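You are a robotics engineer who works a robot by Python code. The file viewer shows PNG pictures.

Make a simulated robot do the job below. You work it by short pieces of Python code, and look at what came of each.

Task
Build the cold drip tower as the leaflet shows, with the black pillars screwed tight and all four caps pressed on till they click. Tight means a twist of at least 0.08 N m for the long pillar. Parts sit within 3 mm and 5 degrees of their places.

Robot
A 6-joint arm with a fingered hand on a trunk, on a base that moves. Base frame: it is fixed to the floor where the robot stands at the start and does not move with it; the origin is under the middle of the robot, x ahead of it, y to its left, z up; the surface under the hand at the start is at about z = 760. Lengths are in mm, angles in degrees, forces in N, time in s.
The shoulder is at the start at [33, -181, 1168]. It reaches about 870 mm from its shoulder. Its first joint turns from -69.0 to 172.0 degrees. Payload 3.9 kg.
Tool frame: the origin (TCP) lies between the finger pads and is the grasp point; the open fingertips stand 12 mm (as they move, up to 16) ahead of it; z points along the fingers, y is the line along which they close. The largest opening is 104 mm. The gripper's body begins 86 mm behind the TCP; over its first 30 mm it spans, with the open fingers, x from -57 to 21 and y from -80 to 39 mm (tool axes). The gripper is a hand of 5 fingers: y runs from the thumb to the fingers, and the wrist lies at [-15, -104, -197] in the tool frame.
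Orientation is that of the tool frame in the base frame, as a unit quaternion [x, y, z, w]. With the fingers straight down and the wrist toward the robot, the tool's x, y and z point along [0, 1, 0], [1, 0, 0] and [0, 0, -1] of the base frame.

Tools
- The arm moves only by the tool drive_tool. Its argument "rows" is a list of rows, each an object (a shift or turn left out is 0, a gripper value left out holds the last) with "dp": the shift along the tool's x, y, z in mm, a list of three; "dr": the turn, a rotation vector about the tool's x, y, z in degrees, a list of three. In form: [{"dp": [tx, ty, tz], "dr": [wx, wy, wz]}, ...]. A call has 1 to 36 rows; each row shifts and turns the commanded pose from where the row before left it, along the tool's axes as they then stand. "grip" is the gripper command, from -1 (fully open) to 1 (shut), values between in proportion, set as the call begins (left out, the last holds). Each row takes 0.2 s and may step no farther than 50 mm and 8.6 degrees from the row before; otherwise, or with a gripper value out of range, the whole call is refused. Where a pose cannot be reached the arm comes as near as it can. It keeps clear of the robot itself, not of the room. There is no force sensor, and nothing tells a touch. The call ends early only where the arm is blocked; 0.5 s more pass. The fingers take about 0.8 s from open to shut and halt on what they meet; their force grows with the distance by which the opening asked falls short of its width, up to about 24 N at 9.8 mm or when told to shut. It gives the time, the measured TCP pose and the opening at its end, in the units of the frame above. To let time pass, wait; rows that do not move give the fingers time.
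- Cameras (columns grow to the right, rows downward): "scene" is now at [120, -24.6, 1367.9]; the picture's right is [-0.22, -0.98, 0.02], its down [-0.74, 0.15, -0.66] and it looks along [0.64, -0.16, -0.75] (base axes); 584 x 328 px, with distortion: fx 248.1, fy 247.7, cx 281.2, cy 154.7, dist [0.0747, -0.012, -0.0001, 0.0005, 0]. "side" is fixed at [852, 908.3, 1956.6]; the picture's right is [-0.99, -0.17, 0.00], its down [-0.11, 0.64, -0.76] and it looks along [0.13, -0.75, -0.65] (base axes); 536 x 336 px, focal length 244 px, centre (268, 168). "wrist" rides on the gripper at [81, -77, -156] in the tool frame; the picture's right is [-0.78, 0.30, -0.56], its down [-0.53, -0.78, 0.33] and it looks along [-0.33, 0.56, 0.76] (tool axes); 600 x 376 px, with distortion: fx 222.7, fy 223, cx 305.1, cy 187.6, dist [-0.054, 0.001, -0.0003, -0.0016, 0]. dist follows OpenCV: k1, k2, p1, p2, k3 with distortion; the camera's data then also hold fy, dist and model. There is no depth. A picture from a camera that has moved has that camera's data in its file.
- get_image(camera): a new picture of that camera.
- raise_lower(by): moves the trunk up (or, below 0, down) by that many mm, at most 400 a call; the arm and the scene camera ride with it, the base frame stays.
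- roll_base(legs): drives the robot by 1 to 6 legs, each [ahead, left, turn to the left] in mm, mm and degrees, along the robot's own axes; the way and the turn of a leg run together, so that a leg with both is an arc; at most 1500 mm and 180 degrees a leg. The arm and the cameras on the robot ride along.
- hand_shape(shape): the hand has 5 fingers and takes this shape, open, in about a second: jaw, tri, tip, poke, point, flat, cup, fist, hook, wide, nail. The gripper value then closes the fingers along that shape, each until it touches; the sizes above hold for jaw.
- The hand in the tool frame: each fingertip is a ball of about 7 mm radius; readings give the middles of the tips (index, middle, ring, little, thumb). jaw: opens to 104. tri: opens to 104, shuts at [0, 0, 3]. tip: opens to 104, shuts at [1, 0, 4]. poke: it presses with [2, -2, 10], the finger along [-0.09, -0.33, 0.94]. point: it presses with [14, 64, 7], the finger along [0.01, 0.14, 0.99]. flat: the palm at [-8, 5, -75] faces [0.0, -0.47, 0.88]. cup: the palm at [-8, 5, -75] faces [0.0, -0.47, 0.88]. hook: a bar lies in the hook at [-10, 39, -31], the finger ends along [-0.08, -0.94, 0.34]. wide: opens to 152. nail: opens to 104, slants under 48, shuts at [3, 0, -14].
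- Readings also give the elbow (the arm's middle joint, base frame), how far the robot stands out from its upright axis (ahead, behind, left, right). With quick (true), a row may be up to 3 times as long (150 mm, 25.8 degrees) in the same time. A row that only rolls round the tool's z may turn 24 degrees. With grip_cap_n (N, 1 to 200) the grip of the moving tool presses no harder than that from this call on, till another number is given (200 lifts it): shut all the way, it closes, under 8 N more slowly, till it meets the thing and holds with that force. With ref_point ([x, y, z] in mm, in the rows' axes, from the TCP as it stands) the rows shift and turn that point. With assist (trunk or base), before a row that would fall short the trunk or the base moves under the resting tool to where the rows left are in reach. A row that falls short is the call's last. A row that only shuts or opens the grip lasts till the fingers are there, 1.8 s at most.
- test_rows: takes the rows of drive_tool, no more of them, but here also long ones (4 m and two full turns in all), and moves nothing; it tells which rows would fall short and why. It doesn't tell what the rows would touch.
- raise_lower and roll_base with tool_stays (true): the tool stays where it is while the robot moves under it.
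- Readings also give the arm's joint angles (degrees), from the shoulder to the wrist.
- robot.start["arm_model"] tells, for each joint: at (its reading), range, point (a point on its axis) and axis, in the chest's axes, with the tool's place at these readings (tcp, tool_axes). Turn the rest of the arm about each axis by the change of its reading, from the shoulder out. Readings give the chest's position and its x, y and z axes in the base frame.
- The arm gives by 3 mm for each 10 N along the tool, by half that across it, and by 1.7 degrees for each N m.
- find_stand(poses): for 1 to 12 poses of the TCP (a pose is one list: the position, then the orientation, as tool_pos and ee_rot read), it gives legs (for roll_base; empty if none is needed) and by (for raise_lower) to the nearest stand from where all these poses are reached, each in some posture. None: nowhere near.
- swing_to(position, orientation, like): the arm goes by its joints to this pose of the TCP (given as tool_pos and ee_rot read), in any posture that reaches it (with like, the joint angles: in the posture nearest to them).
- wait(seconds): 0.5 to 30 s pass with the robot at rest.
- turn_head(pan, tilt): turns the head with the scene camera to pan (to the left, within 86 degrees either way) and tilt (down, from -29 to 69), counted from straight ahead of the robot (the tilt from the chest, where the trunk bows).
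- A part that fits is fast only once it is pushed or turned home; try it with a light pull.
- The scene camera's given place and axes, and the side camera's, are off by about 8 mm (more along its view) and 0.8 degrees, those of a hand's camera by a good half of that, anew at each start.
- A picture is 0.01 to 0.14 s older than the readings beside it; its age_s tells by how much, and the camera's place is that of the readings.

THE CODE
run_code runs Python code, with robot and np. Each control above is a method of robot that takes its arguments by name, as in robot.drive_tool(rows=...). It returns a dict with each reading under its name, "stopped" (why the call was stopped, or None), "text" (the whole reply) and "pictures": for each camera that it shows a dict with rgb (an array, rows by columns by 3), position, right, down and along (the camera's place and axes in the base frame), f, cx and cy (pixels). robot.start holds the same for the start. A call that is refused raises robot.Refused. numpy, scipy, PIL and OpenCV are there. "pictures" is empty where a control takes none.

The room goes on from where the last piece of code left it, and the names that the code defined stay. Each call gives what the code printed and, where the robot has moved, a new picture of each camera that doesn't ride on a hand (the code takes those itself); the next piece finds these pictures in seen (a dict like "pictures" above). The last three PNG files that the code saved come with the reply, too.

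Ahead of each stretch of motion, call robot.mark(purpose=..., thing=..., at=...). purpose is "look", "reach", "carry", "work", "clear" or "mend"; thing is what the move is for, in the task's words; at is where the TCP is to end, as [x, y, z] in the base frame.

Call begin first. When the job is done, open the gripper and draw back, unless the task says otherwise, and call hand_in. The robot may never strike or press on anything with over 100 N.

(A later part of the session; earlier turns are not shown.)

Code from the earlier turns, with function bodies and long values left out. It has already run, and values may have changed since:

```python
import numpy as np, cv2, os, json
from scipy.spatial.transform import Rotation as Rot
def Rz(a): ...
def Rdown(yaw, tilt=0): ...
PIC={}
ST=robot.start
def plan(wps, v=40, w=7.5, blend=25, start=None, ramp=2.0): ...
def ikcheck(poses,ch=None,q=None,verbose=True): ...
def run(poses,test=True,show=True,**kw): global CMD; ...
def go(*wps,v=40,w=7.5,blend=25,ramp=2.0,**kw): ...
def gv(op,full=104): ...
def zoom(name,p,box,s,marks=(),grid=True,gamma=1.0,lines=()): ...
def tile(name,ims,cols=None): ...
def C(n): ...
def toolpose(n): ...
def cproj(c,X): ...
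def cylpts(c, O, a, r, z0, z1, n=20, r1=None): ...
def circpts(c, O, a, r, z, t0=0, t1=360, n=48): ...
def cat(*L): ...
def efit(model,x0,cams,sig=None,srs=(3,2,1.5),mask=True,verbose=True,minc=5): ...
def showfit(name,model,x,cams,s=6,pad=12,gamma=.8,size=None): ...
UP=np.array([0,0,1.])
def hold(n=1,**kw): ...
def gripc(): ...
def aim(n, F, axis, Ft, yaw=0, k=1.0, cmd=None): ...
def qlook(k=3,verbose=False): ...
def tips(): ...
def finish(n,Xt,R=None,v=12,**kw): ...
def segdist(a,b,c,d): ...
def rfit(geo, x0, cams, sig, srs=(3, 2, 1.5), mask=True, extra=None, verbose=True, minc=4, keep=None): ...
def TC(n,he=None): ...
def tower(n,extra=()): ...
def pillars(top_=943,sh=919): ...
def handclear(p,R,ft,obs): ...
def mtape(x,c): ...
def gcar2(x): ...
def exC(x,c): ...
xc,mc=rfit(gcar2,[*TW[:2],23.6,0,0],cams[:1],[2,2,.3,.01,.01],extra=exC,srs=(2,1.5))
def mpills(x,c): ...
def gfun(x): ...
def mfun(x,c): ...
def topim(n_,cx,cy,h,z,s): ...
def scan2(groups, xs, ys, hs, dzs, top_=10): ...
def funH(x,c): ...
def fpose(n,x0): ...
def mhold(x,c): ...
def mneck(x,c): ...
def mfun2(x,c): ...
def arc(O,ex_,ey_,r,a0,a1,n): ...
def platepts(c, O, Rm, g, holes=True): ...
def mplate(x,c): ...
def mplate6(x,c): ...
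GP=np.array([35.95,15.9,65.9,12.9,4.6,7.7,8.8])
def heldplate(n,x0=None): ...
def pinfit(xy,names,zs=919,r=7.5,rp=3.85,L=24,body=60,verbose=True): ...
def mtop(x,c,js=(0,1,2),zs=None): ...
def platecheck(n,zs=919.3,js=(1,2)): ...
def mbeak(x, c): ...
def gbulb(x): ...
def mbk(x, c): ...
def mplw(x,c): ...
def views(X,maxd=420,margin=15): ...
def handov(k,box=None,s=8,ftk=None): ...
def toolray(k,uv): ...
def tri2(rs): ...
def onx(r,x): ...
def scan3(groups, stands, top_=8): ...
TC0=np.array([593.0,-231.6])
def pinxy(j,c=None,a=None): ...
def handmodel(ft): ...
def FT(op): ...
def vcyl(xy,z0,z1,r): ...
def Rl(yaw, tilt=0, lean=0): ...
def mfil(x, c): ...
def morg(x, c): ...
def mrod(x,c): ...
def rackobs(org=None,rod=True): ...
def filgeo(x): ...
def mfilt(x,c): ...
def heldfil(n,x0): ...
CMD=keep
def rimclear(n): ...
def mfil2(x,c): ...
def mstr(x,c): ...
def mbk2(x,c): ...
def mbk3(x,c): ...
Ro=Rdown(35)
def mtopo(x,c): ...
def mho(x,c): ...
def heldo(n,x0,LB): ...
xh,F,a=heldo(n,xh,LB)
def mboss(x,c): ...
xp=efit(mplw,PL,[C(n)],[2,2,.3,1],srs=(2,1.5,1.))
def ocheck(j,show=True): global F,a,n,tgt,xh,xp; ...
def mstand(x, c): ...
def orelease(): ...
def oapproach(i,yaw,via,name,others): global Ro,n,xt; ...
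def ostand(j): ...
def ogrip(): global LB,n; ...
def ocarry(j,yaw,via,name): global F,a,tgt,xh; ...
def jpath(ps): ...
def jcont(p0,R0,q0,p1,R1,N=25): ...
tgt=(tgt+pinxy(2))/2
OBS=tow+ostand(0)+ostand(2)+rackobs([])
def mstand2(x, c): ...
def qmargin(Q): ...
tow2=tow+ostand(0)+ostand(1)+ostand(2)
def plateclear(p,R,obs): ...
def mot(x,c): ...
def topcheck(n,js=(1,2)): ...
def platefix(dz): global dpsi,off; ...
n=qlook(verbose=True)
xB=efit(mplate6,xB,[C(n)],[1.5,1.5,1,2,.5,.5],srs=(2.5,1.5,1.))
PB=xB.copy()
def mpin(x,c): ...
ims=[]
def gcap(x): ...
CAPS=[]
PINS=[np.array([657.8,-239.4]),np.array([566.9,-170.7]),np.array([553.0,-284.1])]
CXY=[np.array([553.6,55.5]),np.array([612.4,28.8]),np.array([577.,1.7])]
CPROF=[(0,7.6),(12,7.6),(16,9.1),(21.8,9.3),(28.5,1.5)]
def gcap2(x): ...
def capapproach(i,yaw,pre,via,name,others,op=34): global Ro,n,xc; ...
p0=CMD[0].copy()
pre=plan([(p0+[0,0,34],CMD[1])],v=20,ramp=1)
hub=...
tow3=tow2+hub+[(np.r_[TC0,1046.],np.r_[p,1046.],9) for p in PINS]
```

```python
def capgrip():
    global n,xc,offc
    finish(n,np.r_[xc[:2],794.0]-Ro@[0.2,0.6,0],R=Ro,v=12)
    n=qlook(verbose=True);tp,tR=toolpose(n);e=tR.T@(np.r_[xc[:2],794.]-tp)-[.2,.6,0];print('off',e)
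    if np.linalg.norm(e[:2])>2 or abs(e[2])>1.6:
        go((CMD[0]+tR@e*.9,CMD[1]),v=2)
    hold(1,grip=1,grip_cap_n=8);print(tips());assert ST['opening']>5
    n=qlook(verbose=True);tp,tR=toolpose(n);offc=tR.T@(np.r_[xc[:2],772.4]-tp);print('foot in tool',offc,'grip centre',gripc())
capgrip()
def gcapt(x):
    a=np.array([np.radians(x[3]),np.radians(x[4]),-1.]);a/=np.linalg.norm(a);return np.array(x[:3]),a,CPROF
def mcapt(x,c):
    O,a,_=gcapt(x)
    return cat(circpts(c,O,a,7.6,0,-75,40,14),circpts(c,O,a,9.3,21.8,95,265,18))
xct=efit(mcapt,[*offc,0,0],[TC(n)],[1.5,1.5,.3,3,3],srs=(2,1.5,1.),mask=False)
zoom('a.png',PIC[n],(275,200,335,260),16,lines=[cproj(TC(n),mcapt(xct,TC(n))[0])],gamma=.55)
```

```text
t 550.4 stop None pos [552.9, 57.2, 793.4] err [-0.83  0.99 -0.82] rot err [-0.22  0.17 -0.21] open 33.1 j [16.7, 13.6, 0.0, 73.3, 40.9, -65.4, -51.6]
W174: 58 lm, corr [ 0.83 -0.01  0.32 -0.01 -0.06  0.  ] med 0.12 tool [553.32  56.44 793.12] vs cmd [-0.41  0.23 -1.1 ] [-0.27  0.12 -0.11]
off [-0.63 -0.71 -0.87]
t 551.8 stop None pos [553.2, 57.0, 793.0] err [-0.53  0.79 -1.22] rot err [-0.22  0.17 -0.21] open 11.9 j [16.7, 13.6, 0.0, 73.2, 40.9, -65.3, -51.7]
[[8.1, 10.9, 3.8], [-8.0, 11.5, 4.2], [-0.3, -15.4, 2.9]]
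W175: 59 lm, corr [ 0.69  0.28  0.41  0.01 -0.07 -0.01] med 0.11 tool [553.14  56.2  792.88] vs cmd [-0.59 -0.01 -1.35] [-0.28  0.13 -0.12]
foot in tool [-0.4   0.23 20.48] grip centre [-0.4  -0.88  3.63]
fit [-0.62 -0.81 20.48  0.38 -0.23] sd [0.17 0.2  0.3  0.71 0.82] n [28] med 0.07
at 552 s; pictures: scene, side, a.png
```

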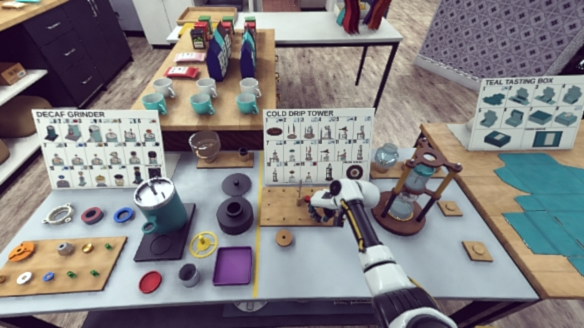

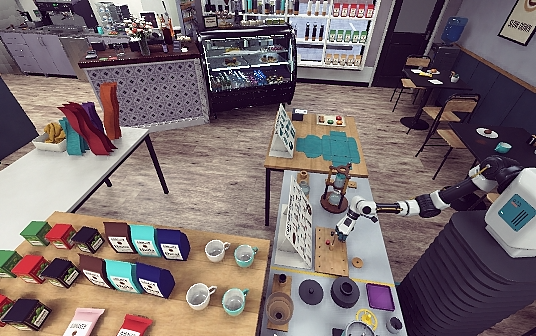

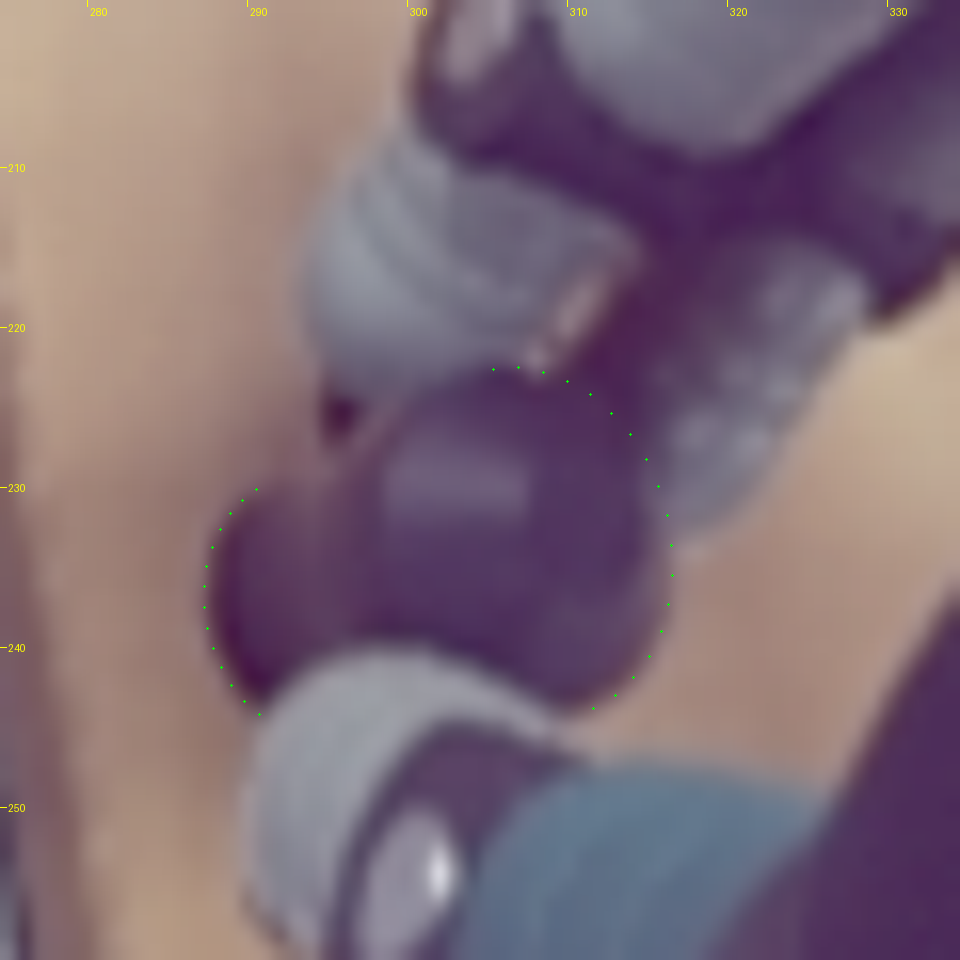

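```python
def mbossB(x,c,j):
    O=np.array([x[0],x[1],1054.8]);a_=np.radians(PB[3]+120*j);u=np.array([np.cos(a_),np.sin(a_),0]);v=np.cross(UP,u)
    X,T=arc(O,u,v,12.9,-125,125,30);nrm=np.cross(T,UP);X=X-UP*9.7*(((c['position']-X)*nrm).sum(1)>0)[:,None]
    return X,T
def capcheck(j,fitcap=True):
    global n,xct,F,a,tgt,xp
    n=qlook(verbose=True);tp,tR=toolpose(n)
    if fitcap: xct=efit(mcapt,xct,[TC(n)],[1.5,1.5,.3,3,3],srs=(2,1.5,1.),mask=False)
    O,a_,_=gcapt(xct);F=tp+tR@O;a=tR@a_
    xp=efit(lambda x,c:platepts(c,x[:3],Rz(x[3]),GP,holes=False),PB[:4],[C(n)],[1.5,1.5,.3,1],srs=(2,1.5,1.))
    tgt=PINS[j]+pinxy(j,xp[:2],xp[3])-pinxy(j,PB[:2],PB[3])
    print('foot',F,'lean',np.degrees(a[:2]),'pin',tgt,'foot-pin',F[:2]-tgt,'opening',ST['opening'])
    zoom('a.png',PIC[n],(235,195,335,275),11,lines=[cproj(TC(n),mcapt(xct,TC(n))[0]),cproj(C(n),platepts(C(n),xp[:3],Rz(xp[3]),GP,holes=False)[0])],gamma=.6)
def capcarry(j,yaw,via,name):
    robot.mark(purpose='carry',thing=name,at=[*PINS[j].round(1),1080])
    p0=CMD[0].copy();Rp=Rdown(yaw);pH=np.r_[PINS[j],1072.]-Rp@xct[:3]
    ps=plan([(p0+[0,0,20],CMD[1])],v=10,ramp=1)[:-1]
    ps+=plan([(p0+[0,0,90],CMD[1])]+via+[(pH+[0,0,22],Rp),(pH,Rp)],v=38,blend=20,start=ps[-1]);J=jpath(ps);print(J[:,-1].max(),J[:,4].max());assert J[:,-1].max()<.5
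    cl=[round(min(handclear(p,R,FT(14),OBS)[0],min(segdist(p,p-[0,0,13],c_,d_)-9.3-r2 for c_,d_,r2 in OBS))) for p,R in ps[3:]];print(cl);assert min(cl[:-2])>8
    run(ps);print(tips());assert ST['opening']>5
    capcheck(j)
OBS=tow3+rackobs([])
capcarry(0,10,[([600,-30,1040],Rdown(38)),([648,-170,1118],Rdown(16))],'first black cap')
```

```text
0.03929261667355585 48.46584181239841
[39, 40, 56, 85, 90, 94, 103, 85, 70, 60, 61, 57, 34, 16, 2]
t 556.5 stop None pos [659.7, -239.6, 1091.1] err [ 1.21 -0.95 -1.38] rot err [-0.18  0.15 -0.18] open 10.7 j [38.2, 47.9, 0.0, 71.6, 46.8, -78.5, -10.8]
[[9.3, 9.8, 4.2], [-9.6, 10.7, 3.5], [0.3, -14.4, 3.2]]
W176: 138 lm, corr [-0.04 -0.34  0.02  0.02 -0.01  0.11] med 0.07 tool [ 659.13 -240.14 1091.28] vs cmd [ 0.63 -1.49 -1.2 ] [-0.15  0.2   0.  ]
fit [-1.01 -1.02 20.48  0.44  2.24] sd [0.18 0.24 0.3  0.72 0.93] n [32] med 0.14
fit [ 592.84 -231.53 1054.73   -6.76] sd [0.04 0.06 0.17 0.05] n [87] med 0.23
foot [ 658.22 -241.37 1070.81] lean [2.33 0.97] pin [ 657.97 -239.15] foot-pin [ 0.26 -2.21] opening 10.7
at 557 s; pictures: scene, side, a.png
```

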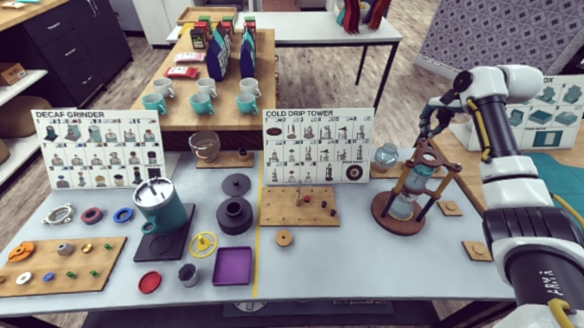

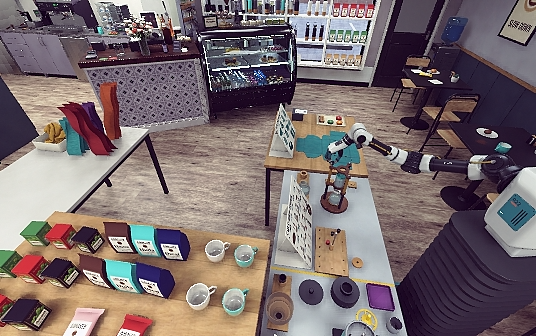

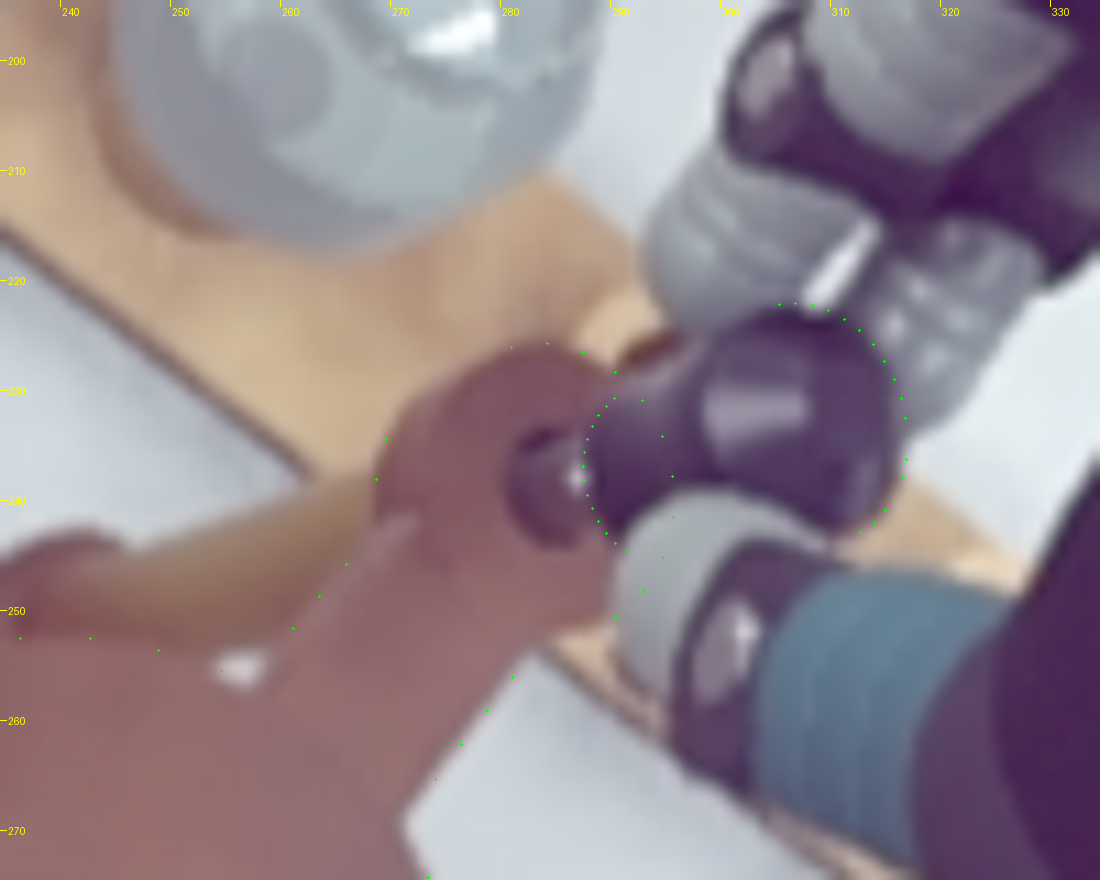

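```python
p1,R1=aim(n,F,a,[*tgt,1068.2],k=.6)
go((p1,R1),v=3)
capcheck(0)
```

```text
t 557.4 stop None pos [658.0, -237.7, 1089.4] err [ 0.26 -1.05 -0.5 ] rot err [-0.07  0.22 -0.02] open 10.7 j [35.3, 49.1, 0.0, 74.1, 48.7, -76.3, -9.2]
W177: 139 lm, corr [-0.59 -0.34  0.88  0.01  0.09  0.03] med 0.07 tool [ 656.93 -237.32 1088.27] vs cmd [-0.8  -0.67 -1.63] [-0.25  0.28  0.  ]
fit [-0.9  -0.35 20.5   0.19  0.36] sd [0.21 0.29 0.3  0.79 1.03] n [29] med 0.17
fit [ 592.81 -231.51 1054.59   -6.78] sd [0.04 0.06 0.17 0.05] n [83] med 0.2
foot [ 657.14 -238.14 1067.77] lean [-0.79 -0.09] pin [ 657.94 -239.16] foot-pin [-0.79  1.01] opening 10.7
at 557 s; pictures: scene, side, a.png
```

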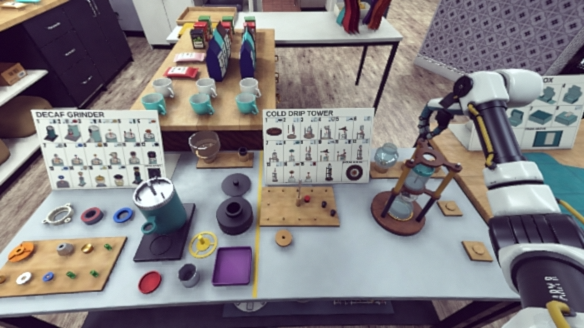

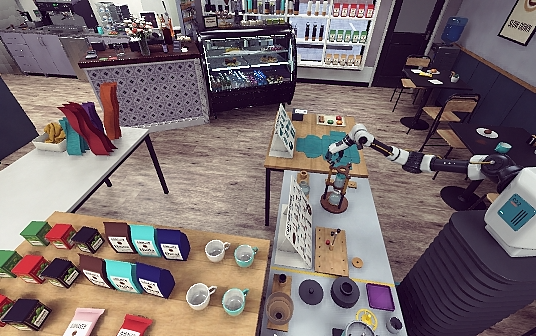

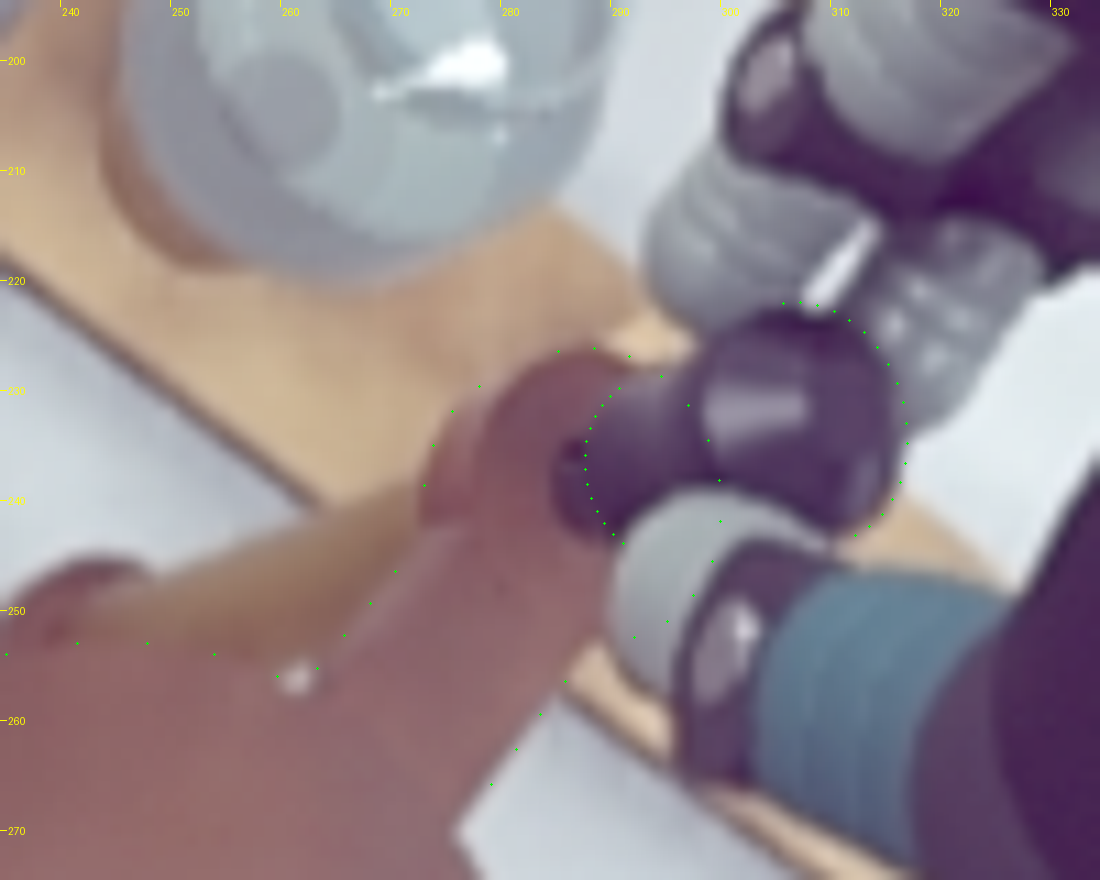

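```python
p0=CMD[0].copy();d=np.array([.9,-.8,0])
run([(p0+d+[0,0,-.3],CMD[1]),(p0+d+[0,0,-2],CMD[1]),(p0+d+[0,0,-5],CMD[1]),(p0+d+[0,0,-8],CMD[1])])
capcheck(0);print(tips())
```

```text
t 558.5 stop None pos [659.2, -237.2, 1081.2] err [ 0.56  0.25 -0.7 ] rot err [-0.14  0.13 -0.02] open 10.6 j [35.0, 48.8, 0.0, 73.4, 48.6, -75.4, -9.7]
W178: 137 lm, corr [ 0.05 -0.81  0.4  -0.15  0.02 -0.05] med 0.07 tool [ 657.81 -237.89 1081.46] vs cmd [-0.83 -0.44 -0.44] [-0.22  0.16  0.02]
fit [-0.6  -0.85 20.5  -0.78  1.94] sd [0.2  0.27 0.3  0.78 1.  ] n [32] med 0.14
fit [ 592.71 -231.37 1054.76   -6.66] sd [0.04 0.06 0.16 0.05] n [86] med 0.24
foot [ 657.52 -238.5  1060.94] lean [ 0.81 -0.8 ] pin [ 657.85 -238.88] foot-pin [-0.34  0.38] opening 10.6
[[9.3, 9.8, 4.2], [-9.6, 10.7, 3.5], [0.3, -14.4, 3.2]]
at 559 s; pictures: scene, side, a.png
```

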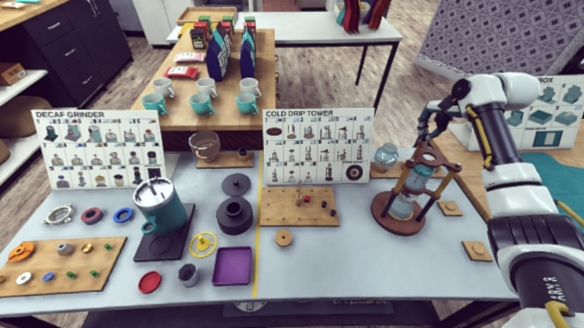

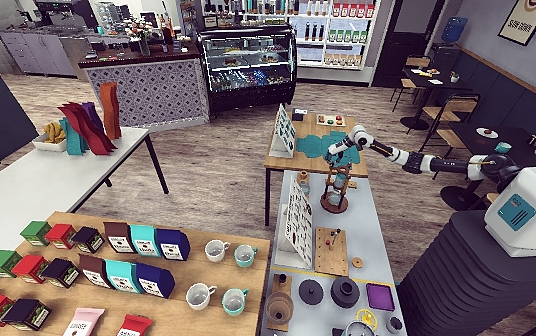

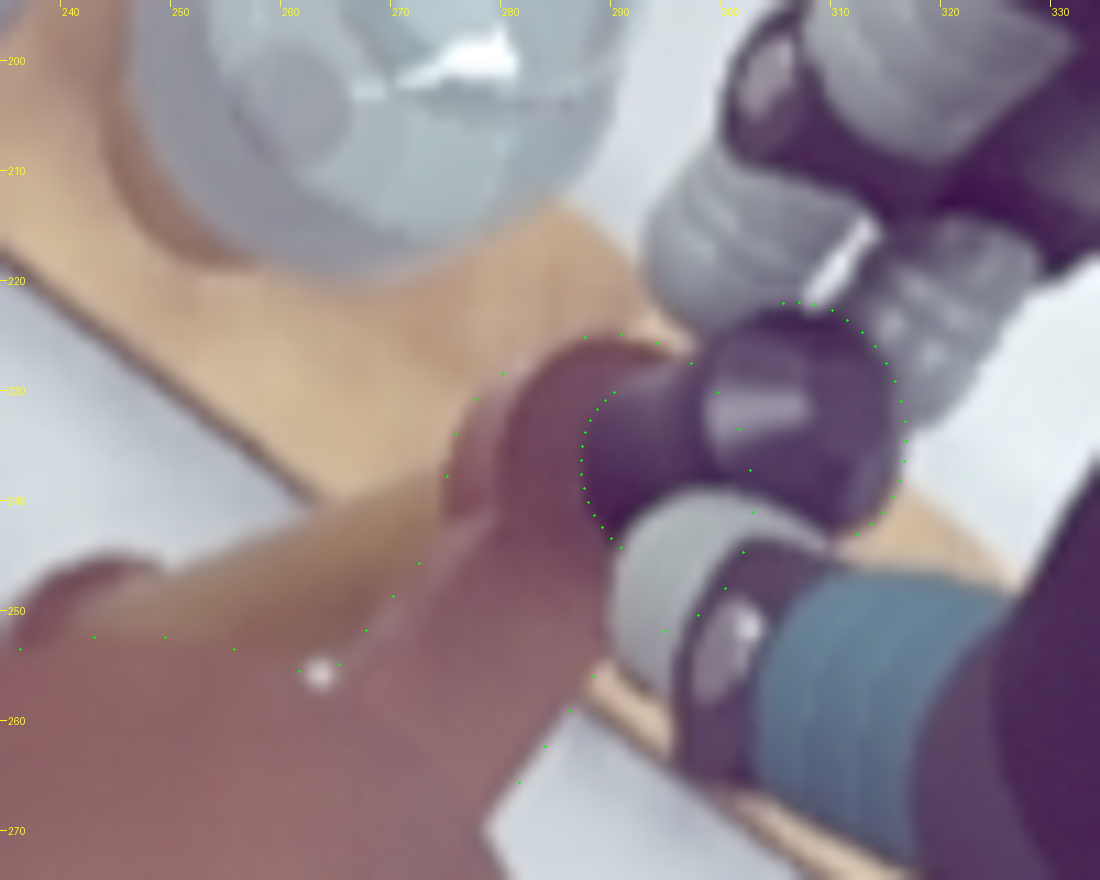

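```python
robot.mark(purpose='work',thing='first black cap',at=[657.8,-238.5,1075])
def mcapz(x,c): return mcapt(x,c)
def capslip():
    # height of the cap's foot, from the tool's height and the cap's slip in the fingers
    global n
    n=qlook(verbose=True);tp,tR=toolpose(n)
    x=efit(mcapt,xct,[TC(n)],[.5,.5,4,1,1],srs=(3,1.5,1.),mask=False)
    print('foot z',(tp+tR@x[:3])[2],'tool z',tp[2],tips(),ST['opening']);return x
go((CMD[0]+[0,0,-6.5],CMD[1]),v=3,grip_cap_n=12)
x=capslip();ims=[zoom(None,PIC[n],(265,205,325,260),12,gamma=.6)]
go((CMD[0]+[-.6,0,-4.5],CMD[1]),v=3)
x=capslip();ims+=[zoom(None,PIC[n],(265,205,325,260),12,gamma=.6)]
tile('a.png',ims)
```

```text
t 559.7 stop None pos [656.8, -236.8, 1075.7] err [-1.84  0.65  0.3 ] rot err [-0.14  0.13 -0.02] open 8.9 j [34.2, 48.7, 0.0, 73.4, 48.7, -74.6, -9.7]
W179: 137 lm, corr [-0.   -1.08 -0.54 -0.   -0.01  0.13] med 0.07 tool [ 657.2  -237.23 1075.94] vs cmd [-1.43  0.22  0.54] [-0.24  0.23  0.02]
fit [-0.64 -0.79 20.4  -0.46  2.36] sd [0.31 0.3  0.68 0.72 0.75] n [32] med 0.14
foot z 1055.527412493021 tool z 1075.941163608201 [[9.3, 9.8, 4.2], [-8.4, 11.2, 3.6], [0.3, -14.4, 3.2]] 8.9
t 560.7 stop None pos [657.5, -238.9, 1074.8] err [-0.54 -1.45  3.9 ] rot err [-0.19 -0.28 -0.19] open 9.0 j [34.2, 48.7, 0.0, 73.0, 48.8, -74.1, -10.0]
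W180: 135 lm, corr [-0.25 -0.24  0.34  0.01  0.07  0.04] med 0.07 tool [ 656.82 -238.37 1074.89] vs cmd [-1.22 -0.92  3.98] [-0.27 -0.1   0.02]
fit [-0.44 -0.79 19.75 -1.06  2.18] sd [0.3  0.3  0.66 0.71 0.74] n [32] med 0.1
foot z 1055.1176571094215 tool z 1074.885853439289 [[9.3, 9.8, 4.2], [-8.4, 11.2, 3.6], [0.3, -14.4, 3.2]] 9.0
at 561 s; pictures: scene, side, a.png
```

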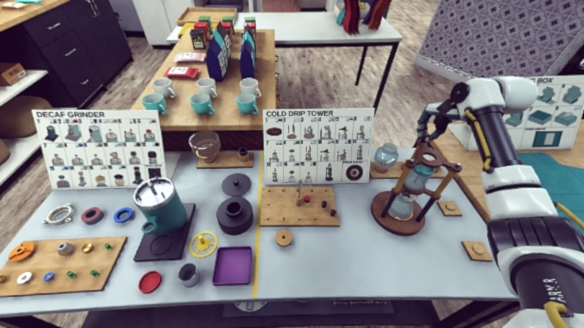

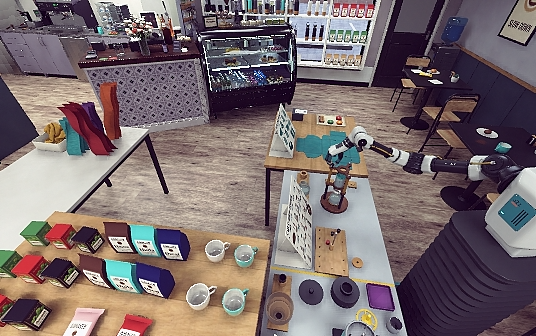

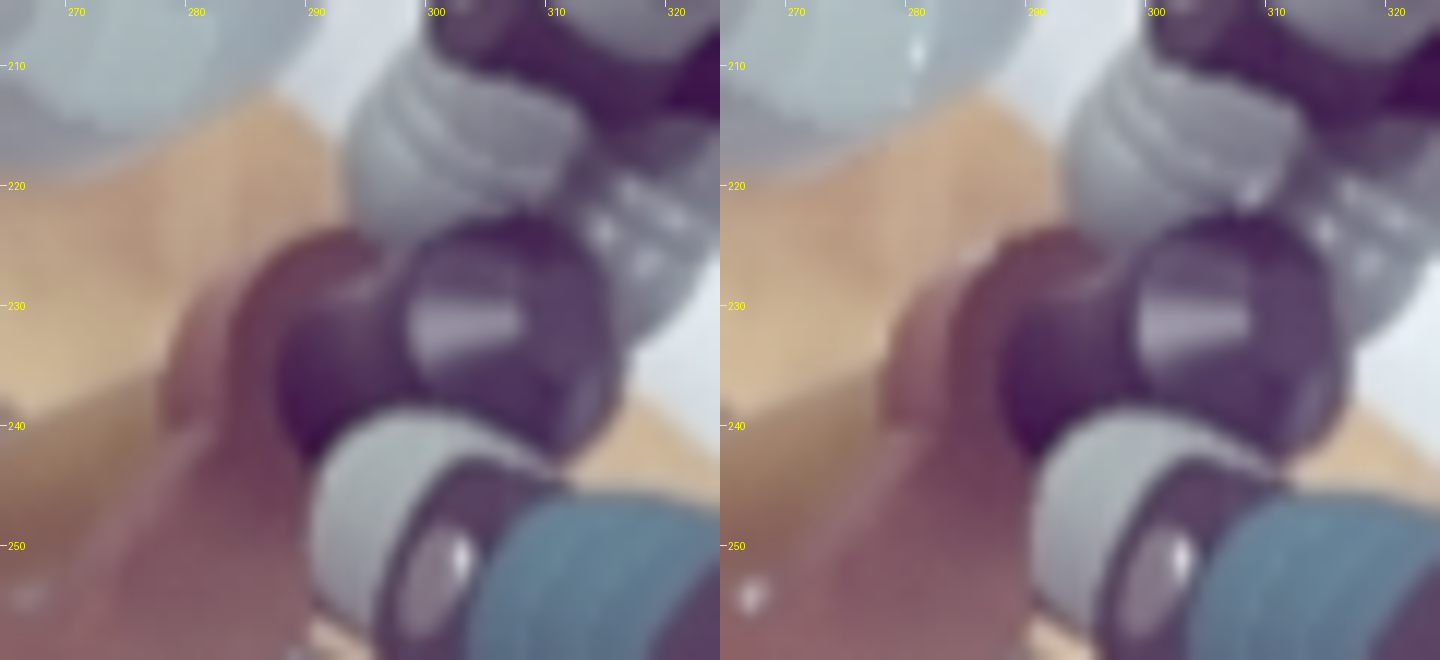

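```python
def platez(n):
    x=efit(mplate6,[*PB[:2],1054.8,PB[3],0,0],[C(n)],[1,1,3,1,3,3],srs=(3,1.5,1.));Rm=Rot.from_rotvec(np.radians([x[4],x[5],0])).as_matrix()@Rz(x[3])
    zs=[x[2]+(Rm@[65.9*np.cos(k*2.094),65.9*np.sin(k*2.094),0])[2] for k in range(3)];print('boss z',np.round(zs,1));return zs
go((CMD[0]+[-.3,0,-4],CMD[1]),v=3)
x=capslip();ims=[zoom(None,PIC[n],(235,200,325,270),10,gamma=.6)];nP=n;tp0=toolpose(n)[0]
go((CMD[0]+[.9,0,13.0],CMD[1]),v=4)
x=capslip();ims+=[zoom(None,PIC[n],(235,200,325,270),10,gamma=.6)]
print('tool rose',toolpose(n)[0]-tp0);platez(nP);platez(n)
tile('a.png',ims)
```

```text
t 561.7 stop None pos [656.9, -237.4, 1074.3] err [-0.84  0.05  7.4 ] rot err [-0.18 -0.44 -0.03] open 10.4 j [33.8, 48.8, 0.0, 73.2, 48.9, -73.7, -9.9]
W181: 135 lm, corr [ 0.31 -0.55 -0.36  0.01  0.    0.04] med 0.06 tool [ 656.12 -237.95 1074.29] vs cmd [-1.61 -0.5   7.39] [-0.34 -0.3   0.02]
fit [-0.58 -0.9  18.91 -0.76  2.37] sd [0.29 0.3  0.65 0.7  0.75] n [32] med 0.1
foot z 1055.35909221396 tool z 1074.2909584939173 [[9.3, 9.8, 4.2], [-9.0, 11.3, 3.5], [0.3, -14.4, 3.2]] 10.4
t 563.2 stop None pos [659.3, -236.8, 1077.8] err [ 0.66  0.65 -2.1 ] rot err [-0.14  0.13 -0.02] open 10.4 j [34.6, 48.7, 0.0, 73.3, 48.7, -75.0, -9.7]
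W182: 138 lm, corr [-0.24  0.18 -0.24 -0.02  0.05  0.03] med 0.06 tool [ 657.78 -237.93 1078.61] vs cmd [-0.85 -0.49 -1.29] [-0.21  0.22  0.04]
fit [-0.65 -0.81 20.27 -0.81  2.02] sd [0.3  0.3  0.67 0.72 0.75] n [32] med 0.15
foot z 1058.32373224687 tool z 1078.6075675257716 [[9.3, 9.8, 4.2], [-9.0, 11.3, 3.5], [0.3, -14.4, 3.2]] 10.4
tool rose [1.66 0.01 4.32]
fit [ 591.56 -231.24 1054.59   -6.76    0.03    0.61] sd [0.04 0.06 0.21 0.05 0.36 0.27] n [85] med 0.21
boss z [1053.9 1054.9 1055. ]
fit [ 592.3  -230.97 1056.     -6.91   -1.63   -0.79] sd [0.04 0.06 0.2  0.05 0.4  0.31] n [87] med 0.22
boss z [1057.1 1053.9 1056.9]
at 563 s; pictures: scene, side, a.png
```

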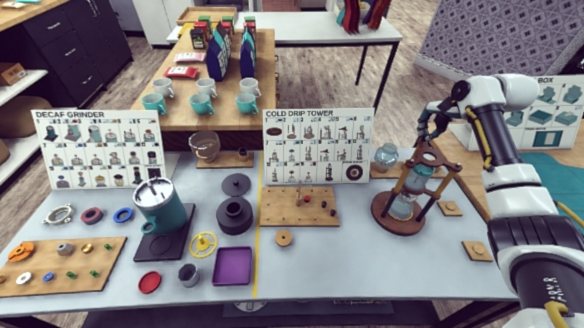

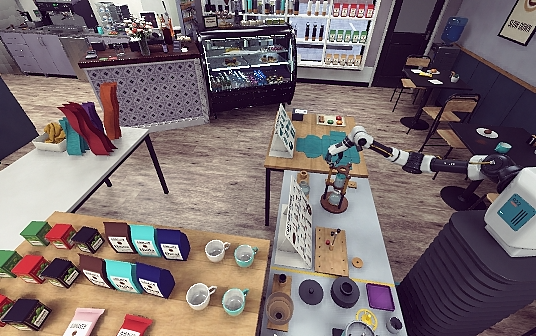

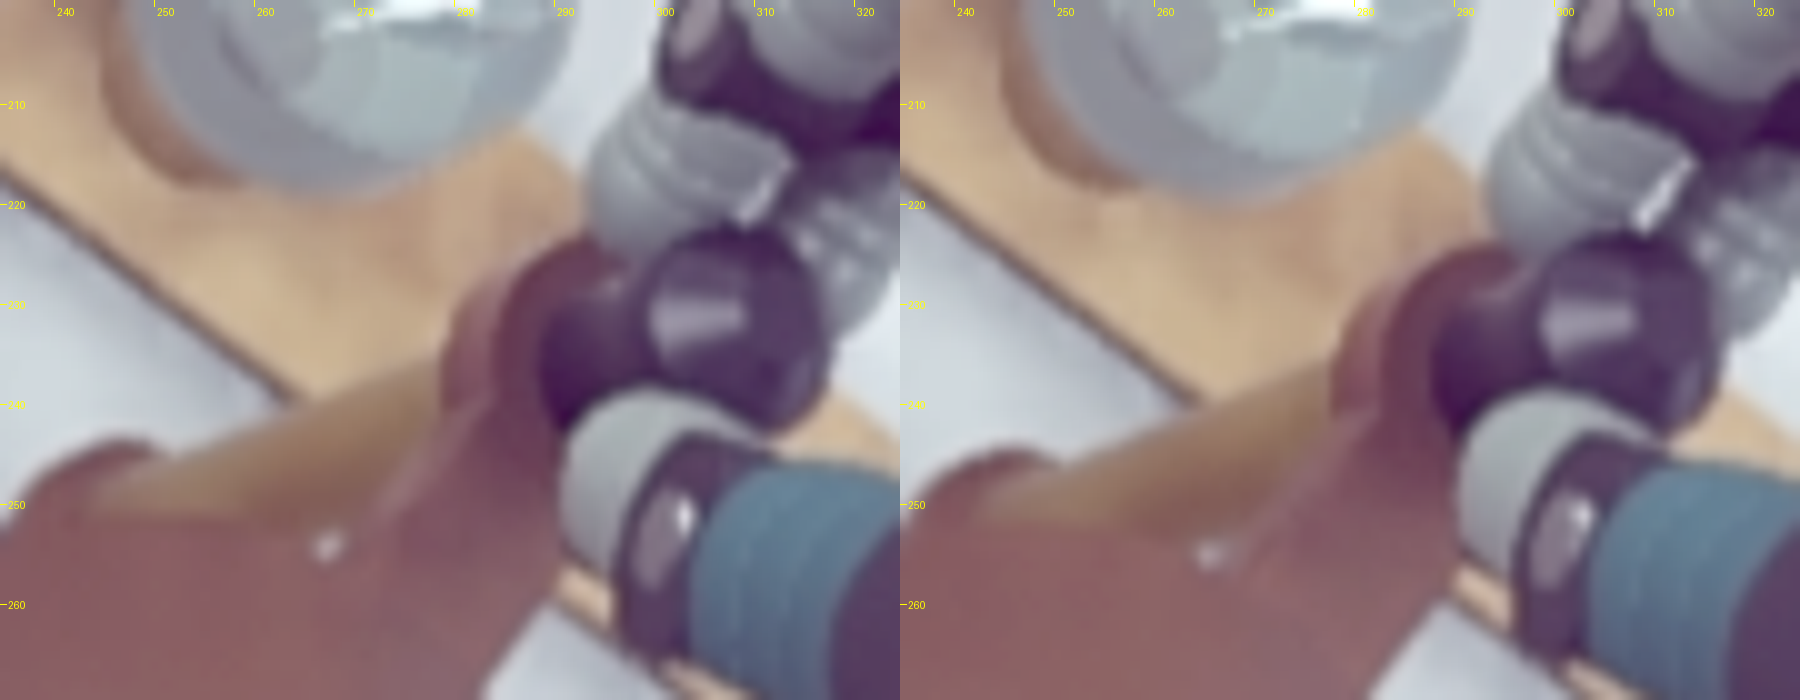

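```python
go((CMD[0]+[0,-.3,-6.0],CMD[1]),v=3)
robot.mark(purpose='clear',thing='first black cap',at=[657.8,-238.8,1110])
hold(1,grip=gv(34),grip_cap_n=8)
n=qlook(verbose=True);platez(n)
def capstand(n,j):
    c=C(n)
    def m(x,c):
        O,a,_=gcap2(x);return cat(circpts(c,O,a,7.6,0,-75,75,18),circpts(c,O,a,9.3,21.8,80,280,22))
    x=efit(m,[*PINS[j],1054.8,0,0],[c],[.5,.5,3,.3,.3],srs=(2.5,1.5,1.),mask=False);return x,m
x,m=capstand(n,0);showfit('b.png',m,x,[C(n)],size=700,pad=20)
def capobs(j): return [vcyl(PINS[j],1055,1084,9.3)]
p0=CMD[0].copy()
pre=plan([(p0+[0,0,26],CMD[1])],v=18,ramp=1)
capapproach(1,66,pre,[(p0+[-4,50,42],Rdown(16)),([620,-10,1000],Rdown(58))],'second black cap',tow3+capobs(0)+rackobs([])+[vcyl(CXY[2],772,801,9.3),vcyl((647,87),772,787,11)])
```

```text
t 564.1 stop None pos [659.4, -238.1, 1075.7] err [ 0.76 -0.35  1.8 ] rot err [-0.13 -0.03 -0.19] open 10.4 j [34.4, 48.6, 0.0, 73.0, 48.6, -74.5, -10.0]
t 565.6 stop None pos [658.4, -237.9, 1072.8] err [-0.24 -0.15 -1.1 ] rot err [-0.14  0.13 -0.02] open 34.0 j [34.3, 48.5, 0.0, 72.8, 48.6, -74.4, -10.0]
W183: 135 lm, corr [ 0.41 -0.36  0.01  0.04 -0.07 -0.05] med 0.07 tool [ 657.95 -238.23 1073.12] vs cmd [-0.69 -0.48 -0.78] [-0.22  0.25  0.03]
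fit [ 592.16 -231.24 1054.65   -7.     -0.3     0.46] sd [0.04 0.06 0.2  0.05 0.35 0.28] n [87] med 0.22
boss z [1054.2 1054.5 1055.2]
fit [ 657.28 -239.51 1055.43    0.04   -0.05] sd [0.26 0.21 0.46 0.27 0.27] n [40] med 0.04
ik worst 0.03 margin 26.4 end [ 41.  16.  34.  50. -65. -79.]
[18, 38, 47, 49, 52, 64, 81, 86, 74, 58, 49, 40, 25, 14, 6]
t 570.5 stop None pos [612.3, 28.3, 818.0] err [-0.1 -0.5  0. ] rot err [ 0.22 -0.05  0.1 ] open 34.0 j [35.3, 17.1, 0.0, 48.3, 49.1, -70.4, -71.9]
W184: 54 lm, corr [ 0.67 -0.2  -0.23 -0.05  0.05 -0.05] med 0.11 tool [611.91  28.58 816.74] vs cmd [-0.49 -0.22 -1.26] [ 0.18 -0.13  0.05]
fit [612.35  29.04 772.39   0.01  -0.04] sd [0.13 0.07 0.2  0.1  0.1 ] n [57] med 0.08
at 571 s; pictures: scene, side, b.png, a.png
```

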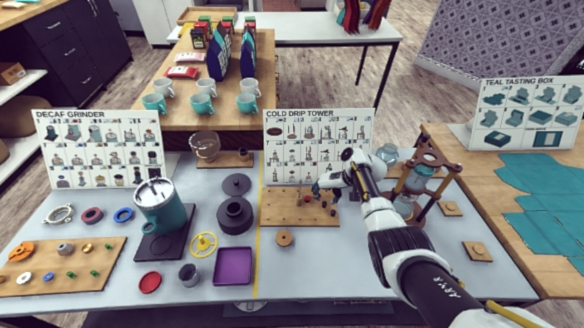

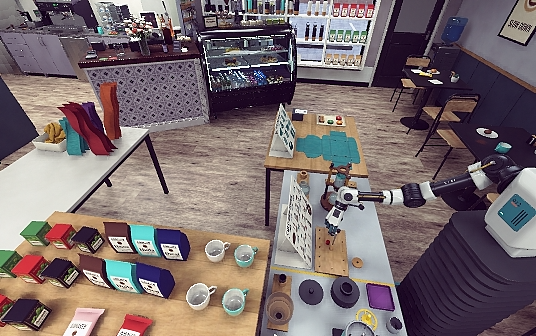

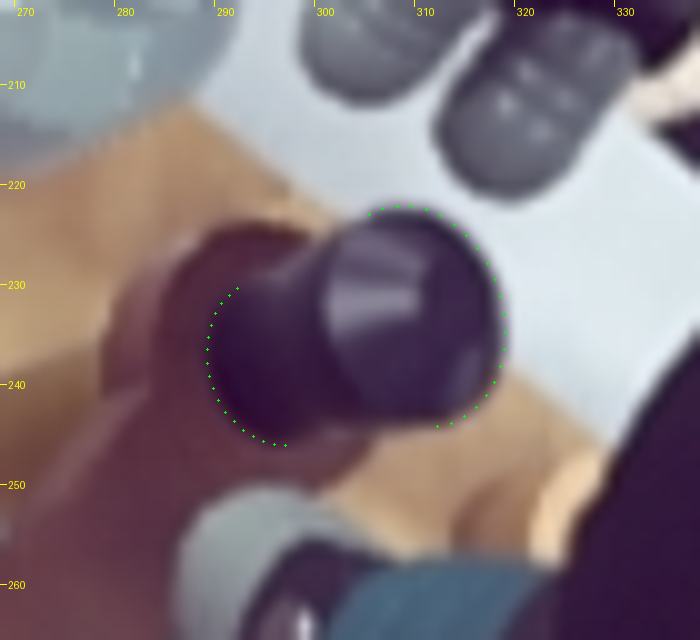

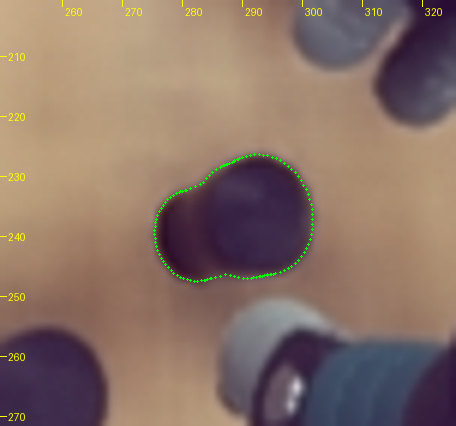

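```python
def capheld():
    global xct
    xct=efit(mcapt,[*gripc()[:2],offc[2],0,0],[TC(n)],[1.5,1.5,.3,3,3],srs=(2,1.5,1.),mask=False)
capgrip();capheld()
OBS=tow3+capobs(0)+rackobs([])
capcarry(2,48,[([590,-60,1060],Rdown(58)),([562,-190,1120],Rdown(52))],'second black cap')
```

```text
t 572.1 stop None pos [613.2, 29.5, 793.2] err [ 0.42  0.87 -2.06] rot err [ 0.07 -0.11 -0.07] open 34.0 j [39.5, 16.2, 0.0, 36.9, 49.5, -65.8, -77.8]
W185: 51 lm, corr [ 0.6  -0.09 -0.01  0.08 -0.1  -0.05] med 0.11 tool [612.09  28.4  793.26] vs cmd [-0.69 -0.23 -2.  ] [-0.02 -0.08  0.01]
off [-0.18  0.09 -0.74]
t 573.9 stop None pos [613.1, 29.5, 793.2] err [ 0.32  0.87 -2.06] rot err [-0.02  0.03 -0.07] open 11.6 j [39.4, 16.2, 0.0, 36.9, 49.5, -65.8, -77.8]
[[9.5, 11.3, 3.8], [-9.3, 10.3, 4.4], [1.3, -16.2, 2.4]]
W186: 51 lm, corr [ 0.63 -0.11 -0.08  0.08 -0.11 -0.05] med 0.12 tool [611.99  28.36 793.17] vs cmd [-0.78 -0.27 -2.09] [-0.02 -0.07  0.01]
foot in tool [-0.04  0.84 20.77] grip centre [ 0.73 -1.06  3.53]
fit [-0.1  -0.5  20.7  -1.52  1.23] sd [0.17 0.2  0.3  0.77 0.86] n [25] med 0.04
0.04530190557602805 71.42600461595984
[46, 50, 50, 58, 67, 79, 74, 57, 34, 19, 28, 41, 35, 17, 2]
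t 578.0 stop None pos [553.2, -283.0, 1091.0] err [-0.06  0.66 -1.7 ] rot err [ 0.11 -0.04  0.16] open 11.1 j [20.2, 71.3, 0.0, 72.7, 94.8, -80.1, -50.6]
[[8.4, 10.0, 3.4], [-9.3, 10.3, 4.4], [0.2, -15.3, 3.4]]
W187: 125 lm, corr [ 0.21 -0.48  0.35  0.02 -0.07 -0.03] med 0.07 tool [ 553.13 -284.99 1090.36] vs cmd [-0.13 -1.33 -2.34] [ 0.04 -0.    0.08]
fit [ 0.12 -1.09 20.75 -0.48  1.38] sd [0.19 0.23 0.3  0.76 0.9 ] n [31] med 0.16
fit [ 591.91 -231.55 1054.74   -7.12] sd [0.17 0.14 0.23 0.09] n [62] med 0.17
foot [ 552.32 -285.71 1069.61] lean [1.27 0.66] pin [ 552.06 -283.99] foot-pin [ 0.26 -1.72] opening 11.1
at 578 s; pictures: scene, side, a.png
```

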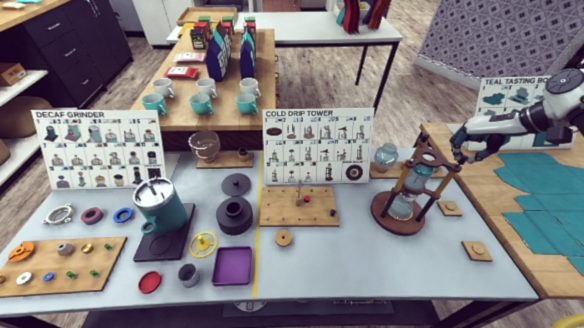

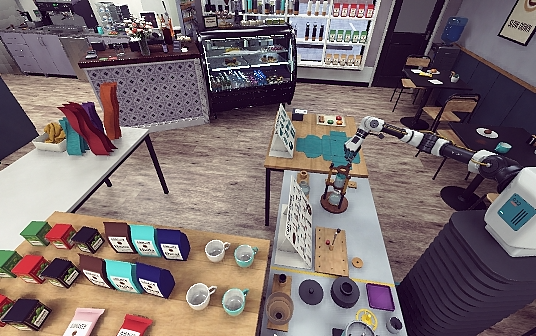

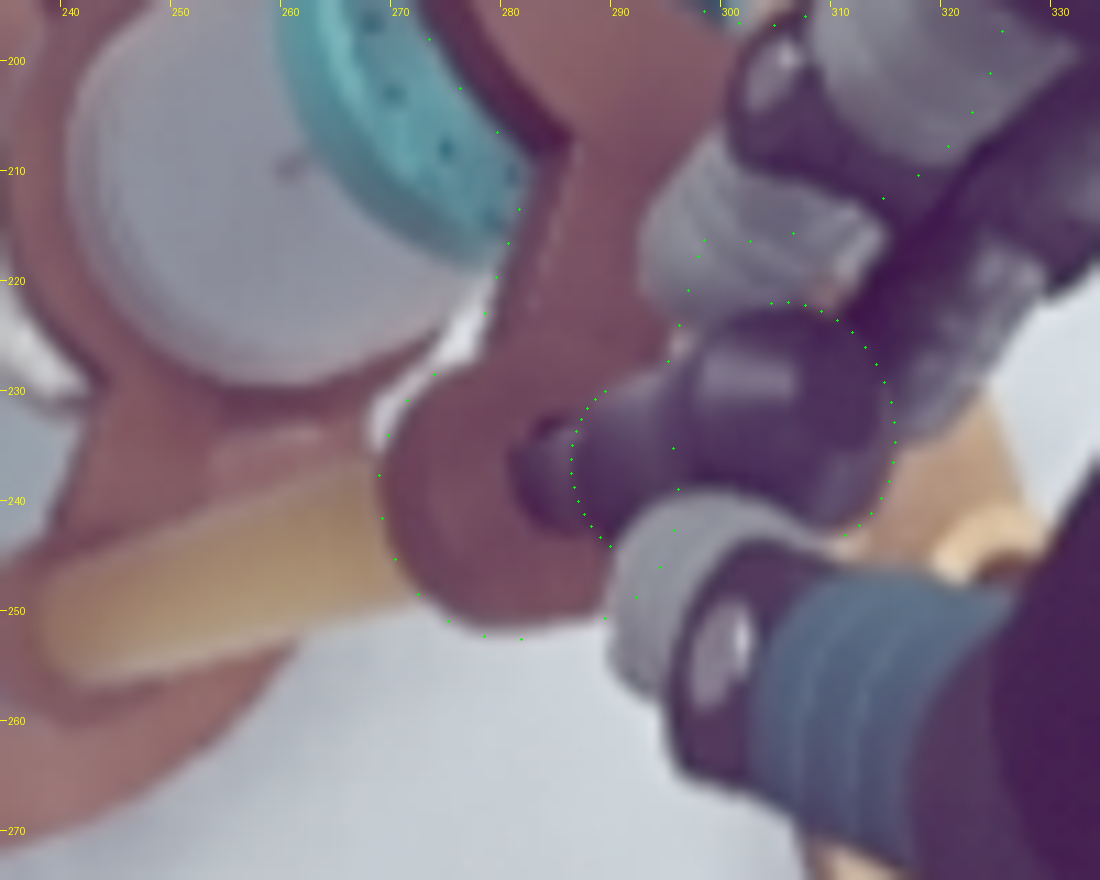

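```python
def bossfit(n,j,x0):
    def m(x,c): return cat(mbossB(x,c,j),circpts(c,[x[0],x[1],0],UP,4.6,1054.8,-70,70,8))
    return efit(m,x0,[C(n)],[1.5,1.5],srs=(2,1.2,1.))
tb=bossfit(n,2,tgt);print(tb,tgt)
tgt=.6*tb+.4*tgt
p1,R1=aim(n,F,a,[*tgt,1068.0],k=.4)
go((p1,R1),v=3)
capcheck(2);tb=bossfit(n,2,tgt);print(F[:2]-tb)
```

```text
fit [ 552.45 -284.01] sd [0.11 0.17] n [18] med 0.15
[ 552.45 -284.01] [ 552.06 -283.99]
t 579.0 stop None pos [553.1, -283.5, 1089.1] err [ 0.05 -1.45 -2.  ] rot err [-0.07  0.07  0.16] open 11.1 j [18.3, 72.4, 0.0, 73.7, 96.4, -78.3, -50.6]
W188: 122 lm, corr [ 0.65 -0.43  0.98  0.02 -0.12 -0.08] med 0.08 tool [ 552.11 -283.64 1088.54] vs cmd [-0.94 -1.59 -2.56] [-0.14 -0.03  0.12]
fit [ 1.26 -2.78 20.7  -4.15  6.55] sd [0.21 0.31 0.29 1.05 1.36] n [29] med 0.23
fit [ 591.57 -231.84 1054.55   -7.14] sd [0.17 0.15 0.24 0.09] n [62] med 0.18
foot [ 549.51 -284.83 1067.82] lean [6.87 1.96] pin [ 551.7  -284.27] foot-pin [-2.19 -0.56] opening 11.1
fit [ 552.08 -284.1 ] sd [0.12 0.19] n [16] med 0.18
[-2.56 -0.72]
at 579 s; pictures: scene, side, a.png
```

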